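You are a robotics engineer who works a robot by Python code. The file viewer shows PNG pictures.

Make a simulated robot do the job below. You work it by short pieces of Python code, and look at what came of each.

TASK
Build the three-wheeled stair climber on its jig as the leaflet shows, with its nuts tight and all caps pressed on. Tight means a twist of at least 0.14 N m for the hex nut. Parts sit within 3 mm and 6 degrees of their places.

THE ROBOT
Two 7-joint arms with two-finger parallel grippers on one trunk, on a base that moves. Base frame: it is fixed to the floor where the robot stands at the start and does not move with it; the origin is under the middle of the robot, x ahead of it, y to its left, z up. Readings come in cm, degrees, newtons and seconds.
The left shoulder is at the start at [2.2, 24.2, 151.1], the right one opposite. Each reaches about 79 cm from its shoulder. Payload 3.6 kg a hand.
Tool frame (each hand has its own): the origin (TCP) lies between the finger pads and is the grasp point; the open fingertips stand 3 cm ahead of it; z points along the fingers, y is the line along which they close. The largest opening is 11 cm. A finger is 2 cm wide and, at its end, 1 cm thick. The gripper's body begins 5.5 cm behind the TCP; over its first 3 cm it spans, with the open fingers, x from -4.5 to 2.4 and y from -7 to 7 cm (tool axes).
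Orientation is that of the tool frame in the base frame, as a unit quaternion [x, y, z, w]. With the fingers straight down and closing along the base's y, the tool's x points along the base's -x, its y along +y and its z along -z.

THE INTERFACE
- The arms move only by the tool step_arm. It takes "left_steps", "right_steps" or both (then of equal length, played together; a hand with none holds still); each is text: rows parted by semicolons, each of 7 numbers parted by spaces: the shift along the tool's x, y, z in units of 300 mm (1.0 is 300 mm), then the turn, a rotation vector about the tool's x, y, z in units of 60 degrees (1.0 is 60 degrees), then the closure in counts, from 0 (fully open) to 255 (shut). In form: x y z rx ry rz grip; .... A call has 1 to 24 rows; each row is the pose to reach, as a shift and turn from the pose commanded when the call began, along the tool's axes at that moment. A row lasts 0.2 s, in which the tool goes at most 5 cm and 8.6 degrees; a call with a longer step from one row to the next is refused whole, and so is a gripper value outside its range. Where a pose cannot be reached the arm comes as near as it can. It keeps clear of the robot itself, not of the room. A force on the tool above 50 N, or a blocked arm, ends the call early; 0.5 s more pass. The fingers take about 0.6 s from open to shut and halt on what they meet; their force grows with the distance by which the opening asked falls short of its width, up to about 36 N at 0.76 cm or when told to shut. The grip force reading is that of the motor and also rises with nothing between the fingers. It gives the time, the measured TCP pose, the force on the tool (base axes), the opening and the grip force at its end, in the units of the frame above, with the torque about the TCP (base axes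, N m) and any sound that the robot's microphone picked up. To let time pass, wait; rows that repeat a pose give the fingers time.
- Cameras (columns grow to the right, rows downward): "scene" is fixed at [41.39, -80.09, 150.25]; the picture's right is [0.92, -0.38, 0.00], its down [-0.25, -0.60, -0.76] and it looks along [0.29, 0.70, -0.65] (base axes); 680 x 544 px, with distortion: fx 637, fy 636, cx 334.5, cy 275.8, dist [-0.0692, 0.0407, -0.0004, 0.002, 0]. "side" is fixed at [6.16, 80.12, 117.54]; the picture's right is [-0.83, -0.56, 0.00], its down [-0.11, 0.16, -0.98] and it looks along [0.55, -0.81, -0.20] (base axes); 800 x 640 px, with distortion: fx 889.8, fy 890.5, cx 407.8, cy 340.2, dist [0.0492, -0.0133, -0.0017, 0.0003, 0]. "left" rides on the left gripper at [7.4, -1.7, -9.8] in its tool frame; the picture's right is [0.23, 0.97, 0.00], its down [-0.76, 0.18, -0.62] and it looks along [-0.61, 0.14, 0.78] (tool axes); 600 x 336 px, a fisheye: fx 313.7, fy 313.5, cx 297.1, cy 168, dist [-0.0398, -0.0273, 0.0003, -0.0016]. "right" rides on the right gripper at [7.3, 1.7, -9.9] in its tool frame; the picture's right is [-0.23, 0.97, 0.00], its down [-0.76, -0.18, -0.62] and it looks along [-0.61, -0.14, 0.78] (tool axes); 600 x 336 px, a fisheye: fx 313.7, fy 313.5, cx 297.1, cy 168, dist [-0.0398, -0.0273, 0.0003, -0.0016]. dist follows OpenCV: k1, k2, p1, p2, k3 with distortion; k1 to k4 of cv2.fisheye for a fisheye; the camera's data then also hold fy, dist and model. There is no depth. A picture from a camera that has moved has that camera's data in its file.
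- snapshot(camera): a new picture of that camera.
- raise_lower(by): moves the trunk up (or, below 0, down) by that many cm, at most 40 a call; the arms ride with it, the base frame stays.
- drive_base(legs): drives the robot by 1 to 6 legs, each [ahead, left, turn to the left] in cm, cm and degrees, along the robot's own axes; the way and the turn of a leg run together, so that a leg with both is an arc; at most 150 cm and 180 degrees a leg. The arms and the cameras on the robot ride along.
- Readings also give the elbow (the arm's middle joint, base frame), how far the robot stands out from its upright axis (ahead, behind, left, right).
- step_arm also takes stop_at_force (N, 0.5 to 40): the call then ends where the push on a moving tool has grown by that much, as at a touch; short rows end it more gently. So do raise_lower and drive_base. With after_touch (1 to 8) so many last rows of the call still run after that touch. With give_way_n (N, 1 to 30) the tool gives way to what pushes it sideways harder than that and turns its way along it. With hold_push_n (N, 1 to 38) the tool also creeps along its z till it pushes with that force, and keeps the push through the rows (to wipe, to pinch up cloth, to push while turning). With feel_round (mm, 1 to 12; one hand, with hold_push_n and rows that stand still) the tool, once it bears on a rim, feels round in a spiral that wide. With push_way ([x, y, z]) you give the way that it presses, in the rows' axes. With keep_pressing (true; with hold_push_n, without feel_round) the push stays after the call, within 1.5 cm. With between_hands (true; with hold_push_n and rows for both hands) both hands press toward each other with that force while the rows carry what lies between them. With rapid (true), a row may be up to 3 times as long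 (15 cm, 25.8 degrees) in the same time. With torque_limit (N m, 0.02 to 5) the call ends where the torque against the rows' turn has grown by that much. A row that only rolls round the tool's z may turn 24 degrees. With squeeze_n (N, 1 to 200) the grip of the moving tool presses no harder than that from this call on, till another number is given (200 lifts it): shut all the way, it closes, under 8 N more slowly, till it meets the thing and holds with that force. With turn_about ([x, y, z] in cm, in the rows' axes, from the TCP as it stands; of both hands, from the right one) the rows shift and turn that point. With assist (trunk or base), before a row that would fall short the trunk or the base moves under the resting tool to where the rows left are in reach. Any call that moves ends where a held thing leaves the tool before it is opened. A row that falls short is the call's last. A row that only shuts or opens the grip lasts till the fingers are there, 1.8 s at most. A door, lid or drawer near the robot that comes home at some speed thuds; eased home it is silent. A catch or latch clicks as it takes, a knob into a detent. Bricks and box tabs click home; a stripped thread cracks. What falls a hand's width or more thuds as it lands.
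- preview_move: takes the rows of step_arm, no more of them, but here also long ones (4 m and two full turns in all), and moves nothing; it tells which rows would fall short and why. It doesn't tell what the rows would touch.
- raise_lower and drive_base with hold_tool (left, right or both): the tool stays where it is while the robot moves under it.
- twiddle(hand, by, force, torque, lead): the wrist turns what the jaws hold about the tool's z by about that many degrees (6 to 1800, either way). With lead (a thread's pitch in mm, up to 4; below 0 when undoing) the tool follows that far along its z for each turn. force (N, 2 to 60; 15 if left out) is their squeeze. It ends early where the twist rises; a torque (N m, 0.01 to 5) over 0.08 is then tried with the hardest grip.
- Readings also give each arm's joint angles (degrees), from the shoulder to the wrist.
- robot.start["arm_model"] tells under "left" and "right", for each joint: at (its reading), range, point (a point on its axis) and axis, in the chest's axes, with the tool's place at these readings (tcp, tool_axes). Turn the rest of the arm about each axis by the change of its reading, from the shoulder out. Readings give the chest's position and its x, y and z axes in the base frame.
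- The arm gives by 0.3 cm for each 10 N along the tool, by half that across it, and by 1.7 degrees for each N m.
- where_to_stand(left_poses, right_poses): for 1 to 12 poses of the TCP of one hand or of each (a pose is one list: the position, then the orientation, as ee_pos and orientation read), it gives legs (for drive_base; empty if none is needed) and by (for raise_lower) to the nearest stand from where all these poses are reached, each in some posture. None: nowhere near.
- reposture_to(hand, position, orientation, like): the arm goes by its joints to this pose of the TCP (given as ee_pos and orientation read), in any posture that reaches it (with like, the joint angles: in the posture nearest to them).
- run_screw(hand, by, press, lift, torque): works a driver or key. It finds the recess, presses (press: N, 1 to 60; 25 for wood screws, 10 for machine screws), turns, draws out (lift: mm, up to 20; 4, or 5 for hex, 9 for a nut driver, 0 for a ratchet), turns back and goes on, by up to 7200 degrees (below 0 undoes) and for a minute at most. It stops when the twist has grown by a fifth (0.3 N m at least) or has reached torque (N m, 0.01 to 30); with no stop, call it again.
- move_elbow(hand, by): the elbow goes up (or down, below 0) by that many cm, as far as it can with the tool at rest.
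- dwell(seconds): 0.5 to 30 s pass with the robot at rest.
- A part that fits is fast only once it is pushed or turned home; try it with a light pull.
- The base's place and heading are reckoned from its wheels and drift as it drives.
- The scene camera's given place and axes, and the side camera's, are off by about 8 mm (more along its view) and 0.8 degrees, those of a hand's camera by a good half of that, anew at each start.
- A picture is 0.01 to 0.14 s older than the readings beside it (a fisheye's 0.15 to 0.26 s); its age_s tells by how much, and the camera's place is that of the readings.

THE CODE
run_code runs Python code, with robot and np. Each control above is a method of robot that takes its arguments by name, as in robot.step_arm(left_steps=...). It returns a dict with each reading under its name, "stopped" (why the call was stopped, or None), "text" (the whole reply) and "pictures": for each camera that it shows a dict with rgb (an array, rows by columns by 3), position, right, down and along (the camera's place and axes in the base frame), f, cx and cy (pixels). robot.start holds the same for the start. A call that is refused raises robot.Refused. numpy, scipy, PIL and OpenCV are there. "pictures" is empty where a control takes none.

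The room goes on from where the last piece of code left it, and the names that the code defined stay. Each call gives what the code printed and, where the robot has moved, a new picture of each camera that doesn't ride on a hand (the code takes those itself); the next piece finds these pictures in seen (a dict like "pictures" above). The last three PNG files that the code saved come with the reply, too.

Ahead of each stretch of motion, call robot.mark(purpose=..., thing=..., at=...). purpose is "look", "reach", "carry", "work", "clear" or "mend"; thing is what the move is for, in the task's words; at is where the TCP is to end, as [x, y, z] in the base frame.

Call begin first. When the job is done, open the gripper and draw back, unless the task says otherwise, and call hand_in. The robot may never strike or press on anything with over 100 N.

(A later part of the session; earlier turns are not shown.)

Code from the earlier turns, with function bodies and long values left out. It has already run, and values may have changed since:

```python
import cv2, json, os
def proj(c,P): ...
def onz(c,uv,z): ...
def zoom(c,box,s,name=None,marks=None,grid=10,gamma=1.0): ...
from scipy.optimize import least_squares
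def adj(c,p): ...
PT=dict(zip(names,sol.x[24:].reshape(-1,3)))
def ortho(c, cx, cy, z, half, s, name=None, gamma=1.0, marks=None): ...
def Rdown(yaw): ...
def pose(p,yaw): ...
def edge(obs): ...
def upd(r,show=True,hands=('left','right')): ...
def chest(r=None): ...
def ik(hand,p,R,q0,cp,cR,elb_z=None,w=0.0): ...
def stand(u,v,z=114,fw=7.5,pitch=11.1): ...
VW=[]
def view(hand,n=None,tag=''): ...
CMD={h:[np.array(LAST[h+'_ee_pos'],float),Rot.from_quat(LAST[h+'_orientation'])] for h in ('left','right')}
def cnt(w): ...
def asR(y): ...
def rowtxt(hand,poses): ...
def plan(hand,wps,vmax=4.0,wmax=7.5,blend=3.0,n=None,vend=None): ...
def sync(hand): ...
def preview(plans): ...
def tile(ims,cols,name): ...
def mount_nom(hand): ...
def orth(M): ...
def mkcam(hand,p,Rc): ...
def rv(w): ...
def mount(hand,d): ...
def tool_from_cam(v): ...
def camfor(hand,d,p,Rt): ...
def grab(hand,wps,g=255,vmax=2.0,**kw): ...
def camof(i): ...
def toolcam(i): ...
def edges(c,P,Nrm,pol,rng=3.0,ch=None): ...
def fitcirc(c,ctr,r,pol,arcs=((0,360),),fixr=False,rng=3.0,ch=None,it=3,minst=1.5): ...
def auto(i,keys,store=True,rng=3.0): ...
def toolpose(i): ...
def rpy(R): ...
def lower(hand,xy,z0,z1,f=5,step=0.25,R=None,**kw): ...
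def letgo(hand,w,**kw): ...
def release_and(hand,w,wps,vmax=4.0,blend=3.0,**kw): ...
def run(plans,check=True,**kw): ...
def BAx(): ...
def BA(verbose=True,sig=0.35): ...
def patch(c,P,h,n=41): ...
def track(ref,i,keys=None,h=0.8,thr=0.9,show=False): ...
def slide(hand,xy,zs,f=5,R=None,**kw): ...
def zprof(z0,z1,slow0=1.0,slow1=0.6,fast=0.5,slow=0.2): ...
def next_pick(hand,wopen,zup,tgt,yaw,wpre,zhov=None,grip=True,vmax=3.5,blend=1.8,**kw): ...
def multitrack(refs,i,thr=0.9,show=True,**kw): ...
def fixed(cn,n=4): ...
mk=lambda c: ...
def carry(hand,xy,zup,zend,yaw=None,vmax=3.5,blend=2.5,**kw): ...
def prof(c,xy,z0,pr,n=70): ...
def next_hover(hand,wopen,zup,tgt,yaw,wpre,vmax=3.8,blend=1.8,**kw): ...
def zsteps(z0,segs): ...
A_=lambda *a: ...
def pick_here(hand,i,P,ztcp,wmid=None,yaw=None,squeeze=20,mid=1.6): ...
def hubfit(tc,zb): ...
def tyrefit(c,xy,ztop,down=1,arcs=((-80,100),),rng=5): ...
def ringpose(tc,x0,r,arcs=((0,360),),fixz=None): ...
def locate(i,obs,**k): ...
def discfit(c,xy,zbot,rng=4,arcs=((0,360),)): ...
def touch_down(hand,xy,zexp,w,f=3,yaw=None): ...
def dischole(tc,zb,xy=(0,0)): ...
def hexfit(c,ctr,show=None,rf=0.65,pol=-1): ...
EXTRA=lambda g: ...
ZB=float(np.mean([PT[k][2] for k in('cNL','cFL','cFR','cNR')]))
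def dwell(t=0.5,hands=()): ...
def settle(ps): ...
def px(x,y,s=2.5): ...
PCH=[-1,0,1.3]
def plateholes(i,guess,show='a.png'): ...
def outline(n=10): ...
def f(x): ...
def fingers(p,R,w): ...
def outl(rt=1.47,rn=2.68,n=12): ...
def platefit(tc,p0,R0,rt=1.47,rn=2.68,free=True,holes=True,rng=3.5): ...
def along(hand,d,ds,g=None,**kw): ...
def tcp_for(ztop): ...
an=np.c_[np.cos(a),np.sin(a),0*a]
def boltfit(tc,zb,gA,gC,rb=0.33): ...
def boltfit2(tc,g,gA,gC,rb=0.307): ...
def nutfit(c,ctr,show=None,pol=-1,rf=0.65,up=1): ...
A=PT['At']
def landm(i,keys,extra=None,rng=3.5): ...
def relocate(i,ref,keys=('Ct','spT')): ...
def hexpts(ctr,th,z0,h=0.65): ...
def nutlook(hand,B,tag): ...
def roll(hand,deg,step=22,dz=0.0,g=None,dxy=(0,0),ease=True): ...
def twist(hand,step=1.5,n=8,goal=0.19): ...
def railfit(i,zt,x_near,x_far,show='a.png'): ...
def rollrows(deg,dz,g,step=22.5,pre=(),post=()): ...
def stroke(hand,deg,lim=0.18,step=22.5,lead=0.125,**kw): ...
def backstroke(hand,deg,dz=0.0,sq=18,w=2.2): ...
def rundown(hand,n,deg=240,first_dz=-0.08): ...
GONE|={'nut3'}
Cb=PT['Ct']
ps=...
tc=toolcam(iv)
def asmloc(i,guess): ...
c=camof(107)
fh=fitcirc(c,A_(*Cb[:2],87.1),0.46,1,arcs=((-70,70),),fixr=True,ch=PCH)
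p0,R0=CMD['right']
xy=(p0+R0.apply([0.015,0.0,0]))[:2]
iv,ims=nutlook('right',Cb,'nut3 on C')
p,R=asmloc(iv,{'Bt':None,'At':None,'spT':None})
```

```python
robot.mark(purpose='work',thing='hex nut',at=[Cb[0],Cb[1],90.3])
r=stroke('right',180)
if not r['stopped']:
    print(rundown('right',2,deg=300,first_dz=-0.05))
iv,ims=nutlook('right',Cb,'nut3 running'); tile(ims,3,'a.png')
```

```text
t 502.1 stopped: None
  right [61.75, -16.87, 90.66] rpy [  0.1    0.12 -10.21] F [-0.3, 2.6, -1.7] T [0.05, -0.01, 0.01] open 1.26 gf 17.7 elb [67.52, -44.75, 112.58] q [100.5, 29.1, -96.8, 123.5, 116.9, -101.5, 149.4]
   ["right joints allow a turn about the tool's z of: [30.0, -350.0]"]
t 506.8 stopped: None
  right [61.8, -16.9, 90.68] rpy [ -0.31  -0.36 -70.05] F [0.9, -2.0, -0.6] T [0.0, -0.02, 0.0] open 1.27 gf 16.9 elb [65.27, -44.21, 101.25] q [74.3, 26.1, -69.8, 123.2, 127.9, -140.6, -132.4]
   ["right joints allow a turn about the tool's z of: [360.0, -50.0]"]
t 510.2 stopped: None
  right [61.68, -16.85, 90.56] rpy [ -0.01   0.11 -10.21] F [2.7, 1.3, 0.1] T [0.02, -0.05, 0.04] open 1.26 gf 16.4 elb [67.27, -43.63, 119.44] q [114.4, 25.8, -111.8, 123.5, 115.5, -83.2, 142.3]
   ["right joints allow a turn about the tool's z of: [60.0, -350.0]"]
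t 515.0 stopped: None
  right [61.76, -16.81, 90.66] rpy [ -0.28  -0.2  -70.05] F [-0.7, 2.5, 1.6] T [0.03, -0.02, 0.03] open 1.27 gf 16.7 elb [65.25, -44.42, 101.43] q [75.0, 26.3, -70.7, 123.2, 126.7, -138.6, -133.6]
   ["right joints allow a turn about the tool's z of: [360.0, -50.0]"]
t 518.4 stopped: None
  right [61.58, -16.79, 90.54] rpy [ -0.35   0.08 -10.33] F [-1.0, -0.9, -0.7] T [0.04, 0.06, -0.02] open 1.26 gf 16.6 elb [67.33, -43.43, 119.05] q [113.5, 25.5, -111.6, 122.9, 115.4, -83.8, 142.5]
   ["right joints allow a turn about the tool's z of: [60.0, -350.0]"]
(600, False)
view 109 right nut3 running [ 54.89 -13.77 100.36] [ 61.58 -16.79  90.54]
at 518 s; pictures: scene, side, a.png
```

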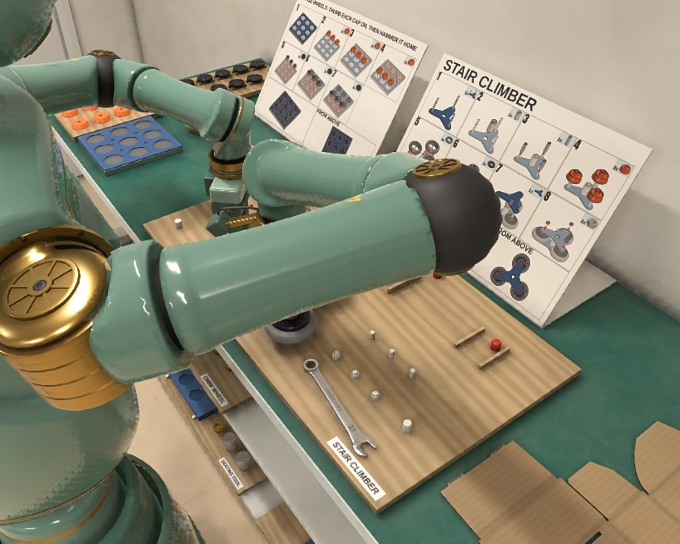

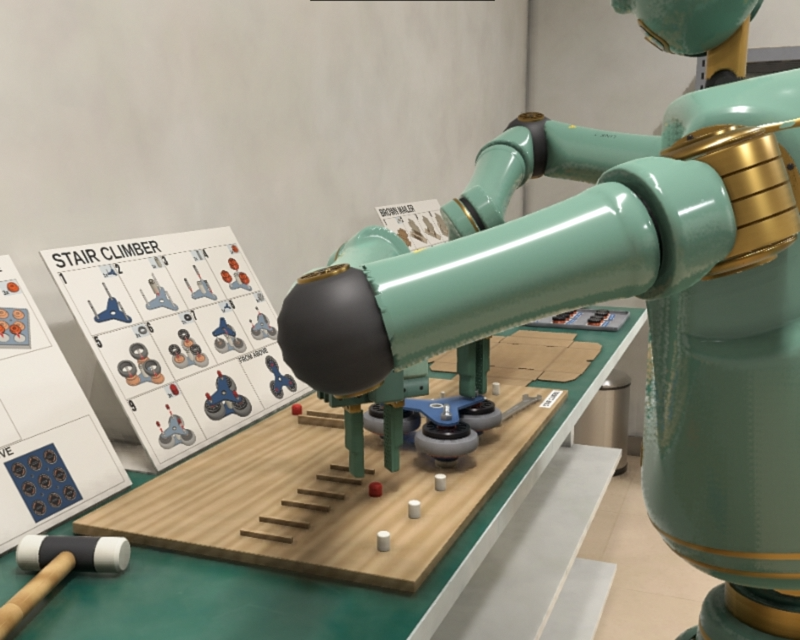

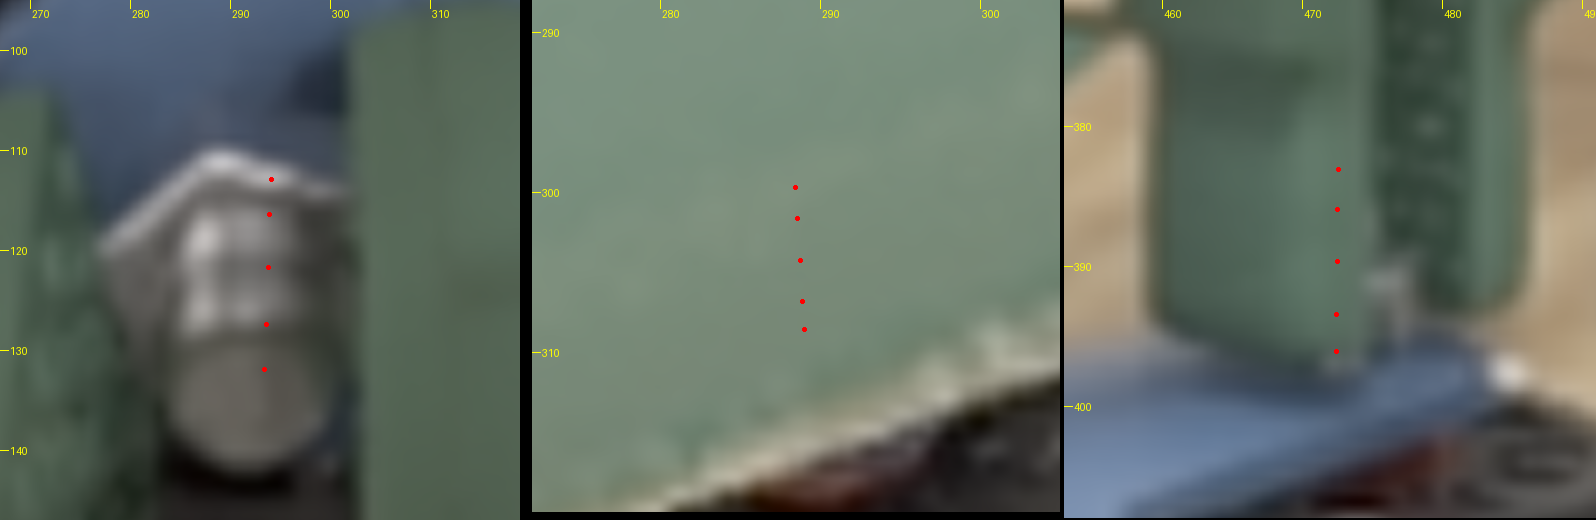

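```python
done=False
for k,(deg,dz,step) in enumerate(((300,-0.08,22.5),(300,0,22.5),(240,0,11))):
    r=backstroke('right',deg,dz=dz,sq=200)
    if r['stopped'] or not 1.1<r['right_opening']<1.33: print('check grip'); break
    r=stroke('right',deg,lim=0.22,step=step)
    if r['stopped'] or r['right_opening']>1.3 or r['right_torque'][2]>0.15: break
print(k)
iv,ims=nutlook('right',Cb,'nut3 seated?'); tile(ims,3,'a.png')
```

```text
t 522.5 stopped: None
  right [61.72, -16.89, 90.62] rpy [ -0.48   0.09 -69.8 ] F [-1.1, -0.4, 0.5] T [0.03, 0.01, 0.0] open 1.2 gf 36.0 elb [65.25, -44.76, 101.37] q [74.7, 26.4, -70.4, 123.2, 126.7, -138.7, -134.0]
   ["right joints allow a turn about the tool's z of: [360.0, -50.0]"]
t 525.9 stopped: None
  right [61.58, -16.75, 90.51] rpy [ -0.02   0.23 -10.44] F [-2.2, -0.4, -0.4] T [0.05, -0.03, 0.0] open 1.2 gf 36.1 elb [67.33, -43.56, 119.27] q [114.3, 25.7, -111.8, 123.3, 115.4, -83.1, 142.4]
   ["right joints allow a turn about the tool's z of: [60.0, -350.0]"]
t 530.2 stopped: None
  right [61.56, -16.74, 90.54] rpy [ -0.35  -0.1  -69.96] F [0.2, -0.9, 0.8] T [0.02, 0.03, -0.02] open 1.19 gf 35.7 elb [64.99, -44.52, 101.45] q [75.0, 26.3, -70.9, 123.2, 126.4, -138.3, -134.0]
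   ["right joints allow a turn about the tool's z of: [360.0, -50.0]"]
t 533.6 stopped: None
  right [61.67, -16.87, 90.31] rpy [ -0.01   0.11 -10.1 ] F [-2.2, -1.0, 0.4] T [0.02, -0.01, -0.01] open 1.19 gf 36.5 elb [67.38, -43.54, 119.0] q [114.0, 25.6, -112.0, 123.1, 115.1, -83.1, 142.0]
   ["right joints allow a turn about the tool's z of: [60.0, -350.0]"]
t 537.5 stopped: None
  right [61.58, -16.87, 90.35] rpy [  -0.15   -0.31 -129.95] F [1.0, -2.0, -0.7] T [-0.15, 0.02, 0.02] open 1.2 gf 35.8 elb [66.39, -45.38, 105.28] q [83.6, 28.5, -80.2, 123.2, 120.9, -123.4, -81.8]
   ["right joints allow a turn about the tool's z of: [300.0, -110.0]"]
t 541.7 stopped: stopped in row 11 (right hand): the torque grew by the amount asked; the commanded pose is now the measured one
  right [61.69, -16.79, 90.4] rpy [  0.05  -0.36 126.77] F [-0.1, 2.4, -0.1] T [-0.03, 0.01, -0.13] open 1.2 gf 36.1 elb [67.55, -45.36, 111.17] q [97.2, 29.3, -94.3, 123.3, 116.5, -104.3, 13.4]
   ["right joints allow a turn about the tool's z of: [170.0, -210.0]", 'stopped in row 11 (right hand): the torque grew by the amount asked; the commanded pose is now the measured one']
2
view 110 right nut3 seated? [ 64.8  -23.62 100.04] [ 61.69 -16.79  90.4 ]
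at 542 s; pictures: scene, side, a.png
```

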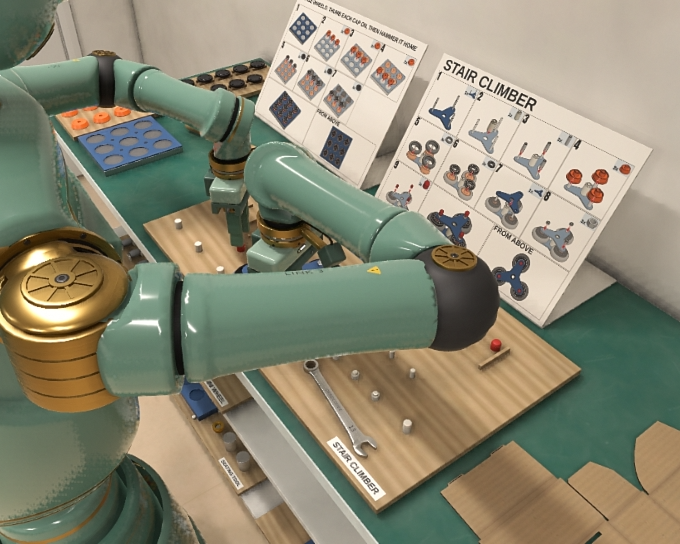

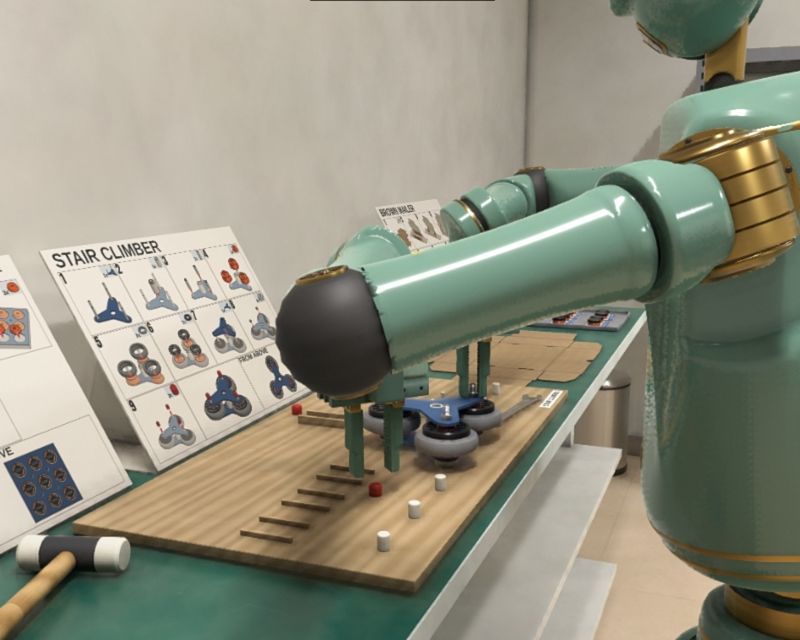

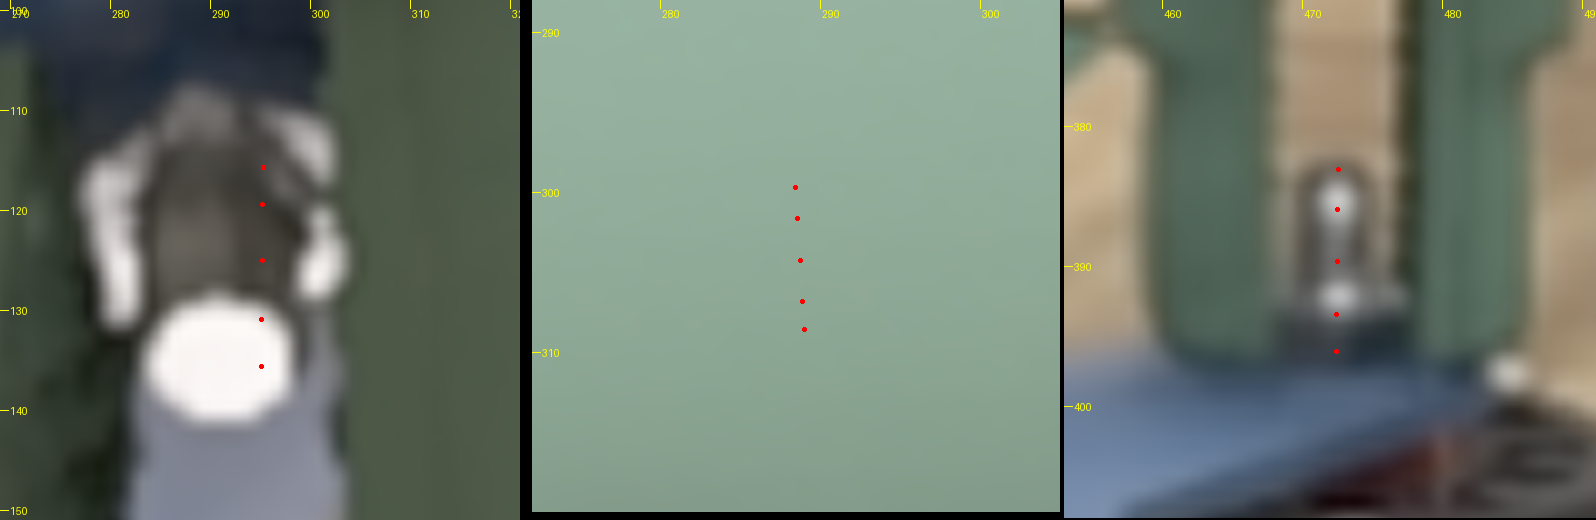

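```python
log=twist('right',step=5.0,n=4,goal=0.25)
```

```text
0 Tz [0.0, -0.03, 0.21] F [-0.1, -0.8, 2.4] open 1.2 q7 17.5 None []
1 Tz [-0.01, 0.03, 0.28] F [-1.5, -1.1, 1.4] open 1.21 q7 22.0 None []
at 543 s; pictures: scene, side
```

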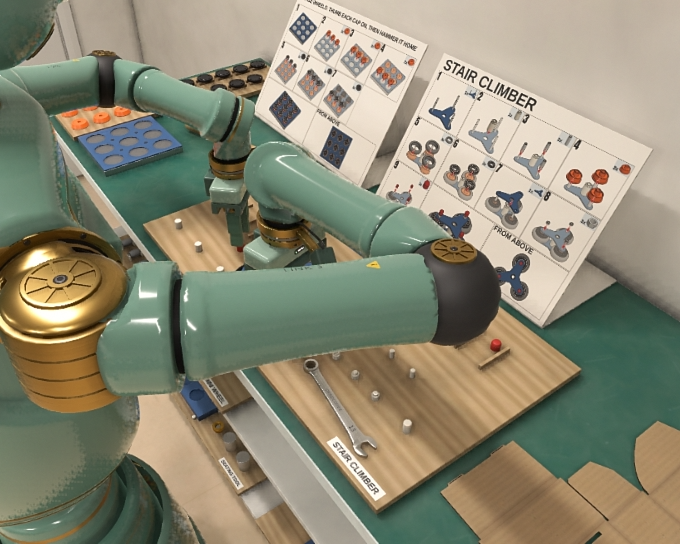

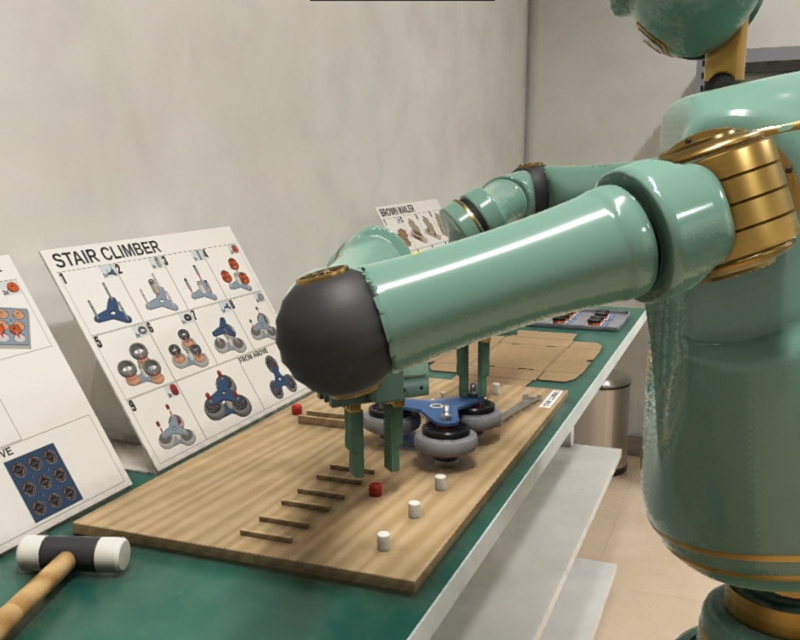

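```python
cs=fixed('scene',8); cd=fixed('side',8)
ims=[]
for i,k in((103,'cap1'),(89,'cap2'),(63,'cap2'),(44,'cap3'),(16,'cap3'),(78,'cap1')):
    c=camof(i); u=proj(c,PT[k]-[0,0,.5])[0]; h=max(22,2.2*313/np.linalg.norm(PT[k]-c['position'])); print(i,k,u)
    ims.append(zoom(c,(u[0]-h,u[1]-h,u[0]+h,u[1]+h),250/h,gamma=0.7))
tile(ims,3,'a.png')
tile([ortho(camof(44),87.5,-29,82.0,6,55),zoom(cd,(355,470,400,505),18,gamma=.8)],2,'b.png')
```

```text
103 cap1 [300.818  97.615]
89 cap2 [408.343 170.851]
63 cap2 [ 63.016 150.   ]
44 cap3 [155.869  92.844]
16 cap3 [392.581  72.221]
78 cap1 [425.845 144.966]
at 543 s; pictures: a.png, b.png
```

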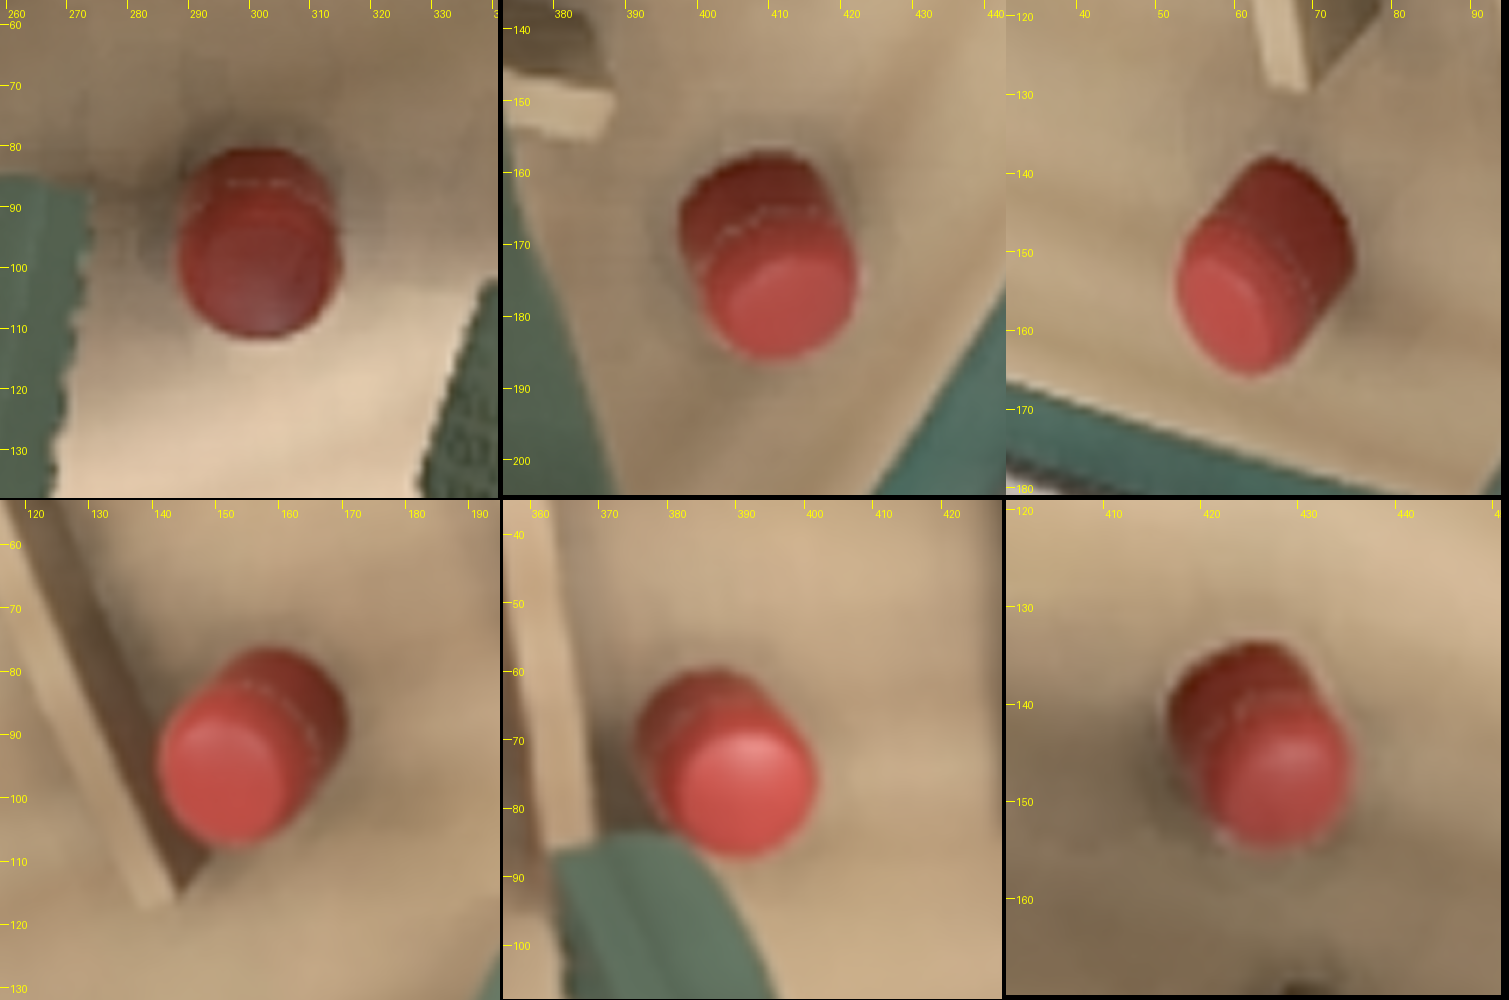

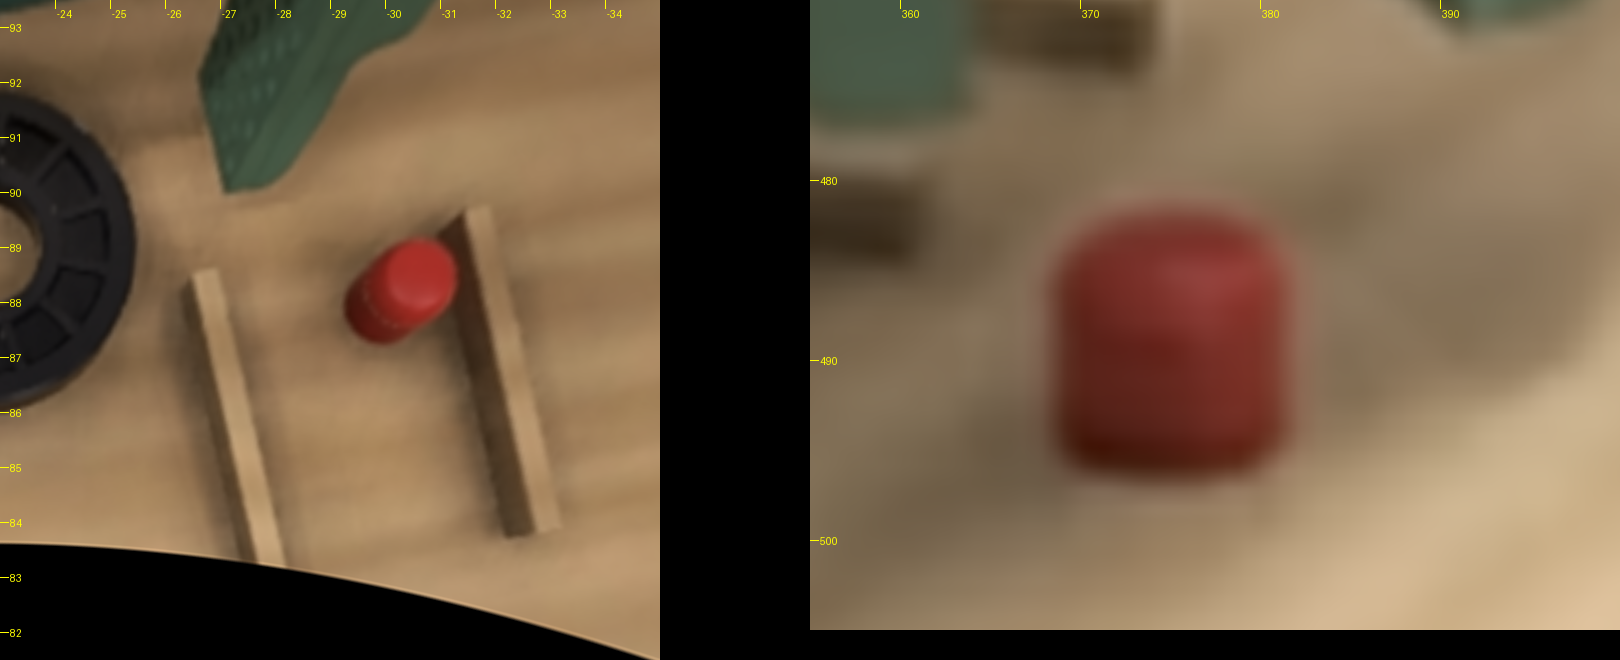

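```python
C3=PT['cap3']; sync('right')
robot.mark(purpose='reach',thing='red cap',at=[C3[0],C3[1],84.6])
r=next_hover('right',2.6,93.4,(C3[0],C3[1]+0.05,86.7),103.0,2.8,vmax=4.0,blend=1.6)
v=view('right',tag='above cap3'); iv=len(VW)-1; c=camof(iv)
zoom(c,(0,0,600,336),2.5,'a.png',grid=50,marks=[proj(c,[PT[k] for k in('At','Bt','Ct','spT','cap3','cap2','q1','q2','q3')])])
cs=fixed('scene',8); cd=fixed('side',8)
tile([zoom(cs,(220,215,360,345),5.5,gamma=0.8),zoom(cd,(355,350,515,480),5.5,gamma=0.8)],2,'b.png')
# cap model: stack of circles, fitted to the red silhouette
def capsil(c,ctr,r=0.72,h=1.3,hc=0.85,rt=0.5,nz=A_(0,0,1)):
    a=np.radians(np.arange(0,360,6)); an_=np.c_[np.cos(a),np.sin(a),0*a]
    prof=[(0,r),(hc,r)]+[(hc+(h-hc)*np.sin(t),rt+(r-rt)*np.cos(t)) for t in np.radians([25,50,70,90])]
    P=np.vstack([ctr+nz*z+an_*rr for z,rr in prof]); return cv2.convexHull(proj(c,P).astype(np.float32))[:,0].astype(float)
def rededge(c,u,rad=26):
    im=c['rgb'].astype(np.float32); s=6; x0,y0=int(u[0]-rad),int(u[1]-rad)
    o=cv2.warpAffine(im,np.array([[1/s,0,x0],[0,1/s,y0]],np.float32),(2*rad*s,2*rad*s),flags=cv2.INTER_LINEAR|cv2.WARP_INVERSE_MAP)
    q=(o[...,0]-o[...,1])/(o[...,0]+o[...,1]+10); hi=np.percentile(q,92); lo=np.median(q[q<0.3]); m=(q>lo+0.42*(hi-lo)).astype(np.uint8)
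    cn=max(cv2.findContours(m,cv2.RETR_EXTERNAL,cv2.CHAIN_APPROX_NONE)[0],key=cv2.contourArea)[:,0]
    return cn[::5]/s+[x0,y0]
def sdist(Hh,E):
    Hh=Hh.astype(np.float32); return np.array([cv2.pointPolygonTest(Hh,(float(e[0]),float(e[1])),True) for e in E])
def capres(x,c,E,**k): return sdist(capsil(c,x,**k),E)
data=[(camof(i),k) for i,k in((103,'cap1'),(78,'cap1'),(89,'cap2'),(62,'cap2'),(44,'cap3'),(16,'cap3'))]
Es=[rededge(c_,proj(c_,PT[k]-[0,0,.5])[0]) for c_,k in data]
def f(x): return np.concatenate([capres(A_(x[3+2*j],x[4+2*j],ZB),c_,E_,r=x[0],h=x[1],rt=x[2],hc=x[1]-0.45) for j,((c_,k),E_) in enumerate(zip(data,Es))])
s=least_squares(f,np.r_[.72,1.3,.5,np.concatenate([PT[k][:2] for c_,k in data])],diff_step=None,x_scale=0.1,jac=lambda x:np.array([(f(x+np.eye(len(x))[j]*.01)-f(x-np.eye(len(x))[j]*.01))/.02 for j in range(len(x))]).T,loss='soft_l1',f_scale=.3,max_nfev=15)
print(np.round(s.x,3),np.median(np.abs(s.fun))); CAP=dict(r=s.x[0],h=s.x[1],rt=s.x[2],hc=s.x[1]-0.45)
```

```text
t 546.7 stopped: None
  right [88.02, -30.25, 86.73] rpy [ -0.39   0.13 102.66] F [0.4, 0.0, 0.0] T [-0.01, -0.03, 0.0] open 2.76 gf 0.1 elb [65.82, -49.05, 108.83] q [90.7, 36.6, -86.4, 70.3, 114.3, -101.8, -24.3]
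   ["right joints allow a turn about the tool's z of: [220.0, -150.0]"]
   meas-cmd [-0.149 -0.145  0.03 ]
view 111 right above cap3 [ 88.09 -37.67  96.54] [ 88.02 -30.25  86.73]
[  0.72    1.275   0.58   60.727   6.063  60.683   6.207  88.504 -13.18   88.482 -12.986  88.216 -30.324  88.373 -30.42 ] 0.17997519862470263
at 547 s; pictures: scene, side, a.png, b.png
```

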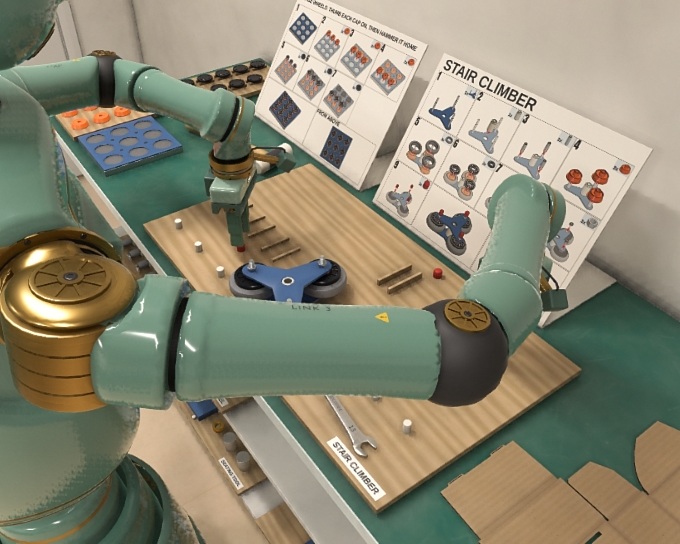

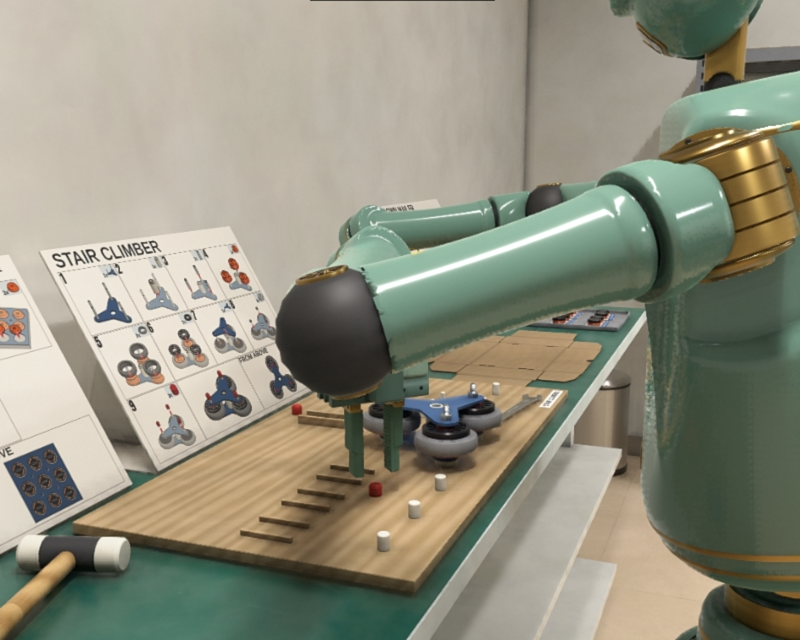

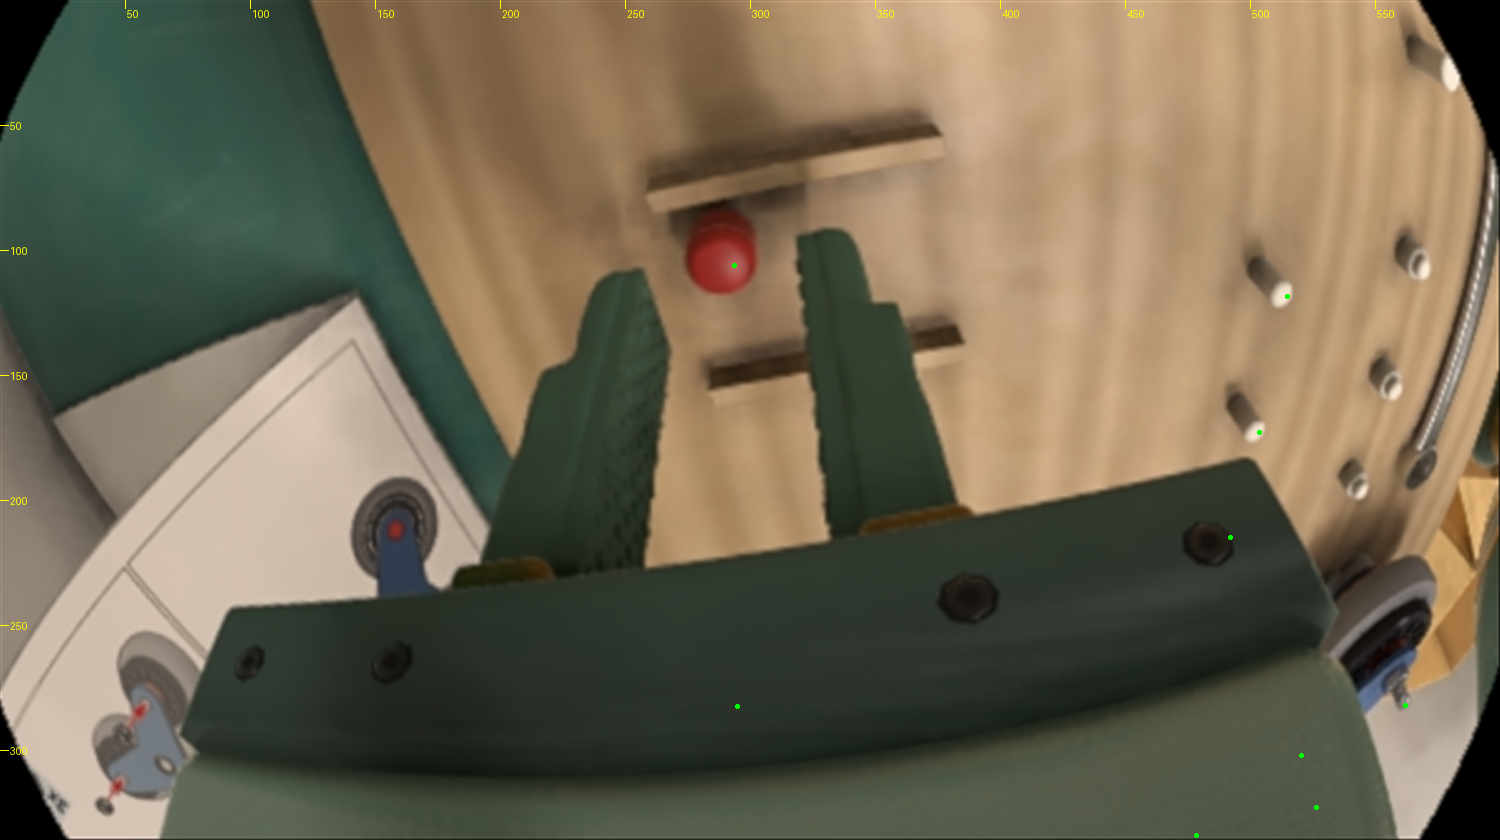

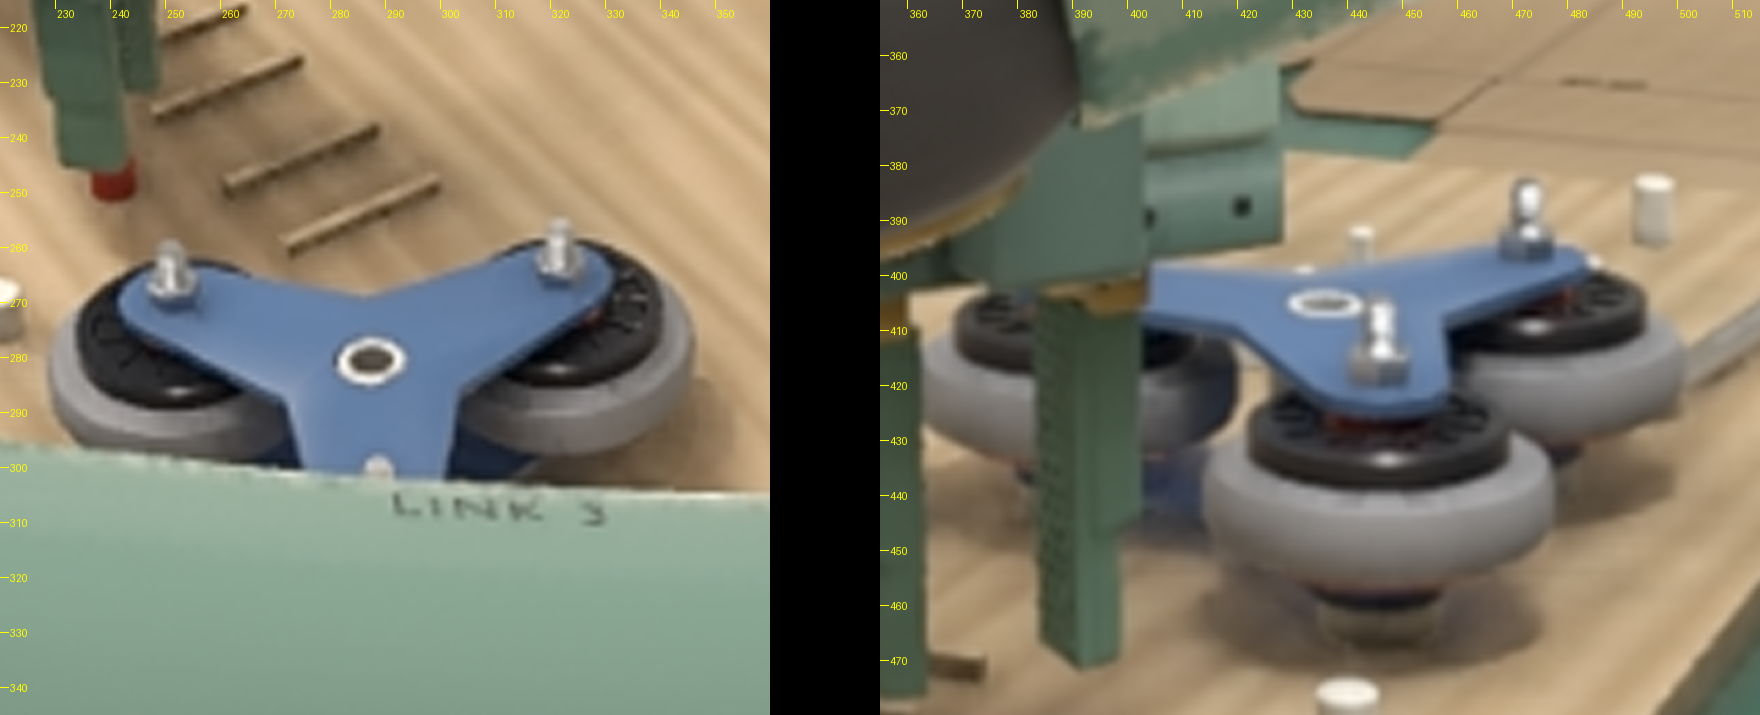

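```python
def capfit(i,zb,xy=(0,0),mask=None,freez=False):
    tc=toolcam(i); nz=A_(0,0,-1); E=rededge(tc,proj(tc,A_(xy[0],xy[1],zb-0.6))[0],rad=28)
    if mask is not None: E=E[mask(E)]
    f=lambda x:np.r_[capres(A_(*x),tc,E,nz=nz,**CAP),(x[2]-zb)*(3 if freez else 300)]
    s=least_squares(f,A_(xy[0],xy[1],zb),jac=lambda x:np.array([(f(x+np.eye(3)[j]*.01)-f(x-np.eye(3)[j]*.01))/.02 for j in range(3)]).T,loss='cauchy',f_scale=.3,max_nfev=30)
    print('cap base in tool',np.round(s.x,3),'res %.2f'%np.median(np.abs(s.fun)),len(E)); u=proj(tc,s.x+nz*.6)[0]
    return s.x,zoom(tc,(u[0]-30,u[1]-40,u[0]+30,u[1]+25),9,marks=[E,(capsil(tc,s.x,nz=nz,**CAP),(255,255,0))],gamma=0.7)
c=camof(103); obs={}
for k,g,r_ in(('peg3',px(1024,382),.6),('At',px(1410,342),.31)):
    f_=fitcirc(c,onz(c,g,PT[k][2])[0],r_,-1,rng=2); obs[k]=f_['uv']
PT['cap1b']=A_(60.70,6.12,ZB)
Pc_,im=capfit(103,5.62); obs['cap1b']=proj(toolcam(103),Pc_)[0]
p,R=locate(103,obs); zb=p[2]-ZB
Pc_,im=capfit(103,zb); im.save('a.png')
p0,R0=CMD['left']; xy=(p0+R0.apply([Pc_[0],Pc_[1],0]))[:2]; zg=p0[2]-(zb-3.18); print(xy,zg)
```

```text
cap base in tool [-0.117  0.017  5.62 ] res 0.16 104
view 103 n 3 rms 1.04 tool [60.764  6.108 86.906] [  0.298  -0.103 149.173] tool-cmd [ 0.104  0.127 -0.294]
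cap base in tool [-0.063  0.002  5.496] res 0.16 104
[60.605  6.011] 84.88416079607393
at 547 s; pictures: a.png
```

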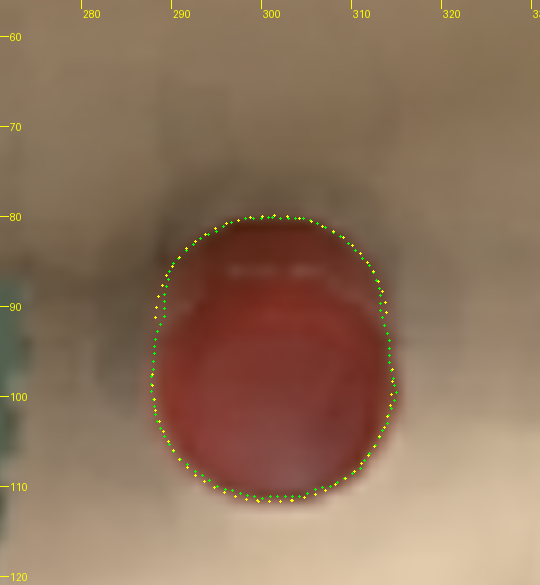

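```python
robot.mark(purpose='reach',thing='red cap',at=[60.7,6.1,84.6])
xy=(p0+R0.apply([-0.08,0.0,0]))[:2]
r=grab('left',[((xy[0],xy[1],86.0),None,cnt(2.3)),((xy[0],xy[1],84.82),None,None)],squeeze_n=30)
v=view('left',n=12,tag='cap1 gripped'); ig=len(VW)-1
Pg,im=capfit(ig,3.2,mask=lambda E:(E[:,0]>294.5)&(E[:,0]<311)); 
cd=fixed('side',8); tile([im,zoom(cd,(350,465,400,505),14,gamma=.8)],2,'a.png')
```

```text
t 548.9 stopped: None
  left [60.67, 6.13, 84.78] rpy [  0.31  -0.27 149.26] F [0.6, -0.3, 0.1] T [0.01, 0.03, 0.02] open 1.38 gf 28.8 elb [45.5, 30.53, 103.83] q [77.9, 39.9, -81.9, 117.3, 108.0, -112.1, -111.3]
   ["left joints allow a turn about the tool's z of: [60.0, -290.0]"]
   meas-cmd [ 0.079  0.109 -0.04 ]
view 112 left cap1 gripped [67.99  3.85 94.52] [60.67  6.13 84.78]
cap base in tool [-0.023 -0.016  3.2  ] res 0.19 50
at 549 s; pictures: scene, side, a.png
```

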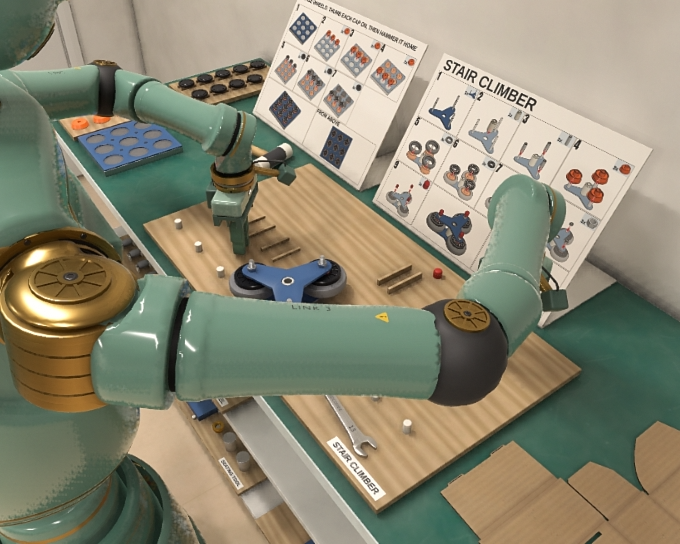

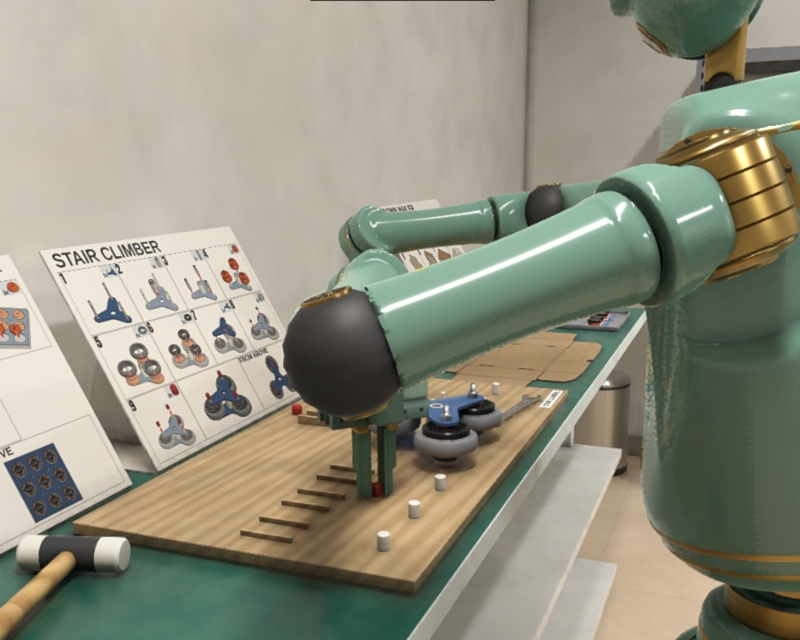

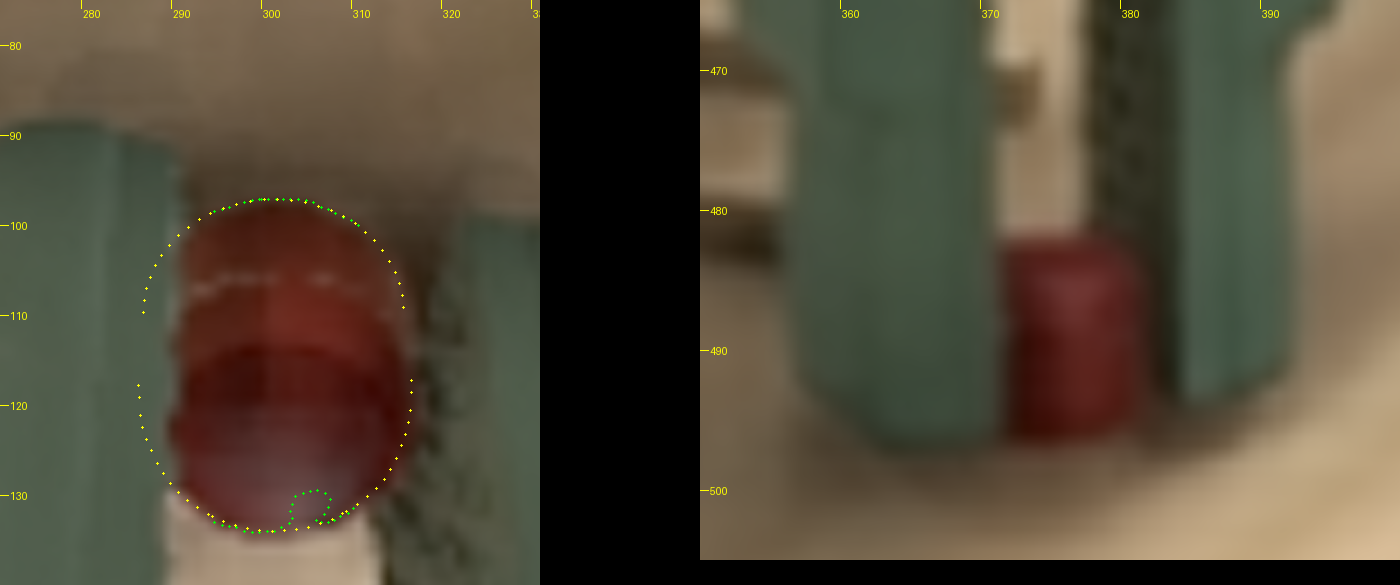

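```python
GONE|={'cap1','cap1b'}
robot.mark(purpose='carry',thing='red cap',at=[A[0],A[1],92.3])
t=A-Rdown(150).apply([-0.02,0,0])-A_(0.1,0.1,0)
r=carry('left',t[:2],93.7,92.62,yaw=150,vmax=3.2,blend=1.5)
v=view('left',n=12,tag='cap1 near A'); iv=len(VW)-1; tc=toolcam(iv); c=camof(iv)
zoom(c,(0,0,600,336),2.5,'b.png',grid=50,marks=[proj(c,[PT[k] for k in('At','Bt','Ct','spT','sp1','sp2','sp3','qs','q1','q2','q3','peg1','peg2','peg3')])])
cs=fixed('scene',8); cd=fixed('side',8)
tile([zoom(tc,(270,70,335,140),8,gamma=0.7),zoom(cs,(230,235,275,285),11,gamma=0.8),zoom(cd,(420,380,470,430),11,gamma=0.8)],3,'a.png')
```

```text
t 551.6 stopped: None
  left [59.11, -6.08, 92.54] rpy [  0.42  -0.24 149.37] F [0.1, 0.2, -0.1] T [0.03, -0.02, 0.0] open 1.38 gf 28.4 elb [53.73, 22.12, 110.36] q [94.6, 19.7, -87.4, 117.6, 122.7, -113.9, -88.5]
   ["left joints allow a turn about the tool's z of: [110.0, -330.0]"]
   meas-cmd [-0.08   0.392 -0.08 ]
view 113 left cap1 near A [ 66.42  -8.48 102.38] [59.11 -6.08 92.54]
at 552 s; pictures: scene, side, b.png, a.png
```

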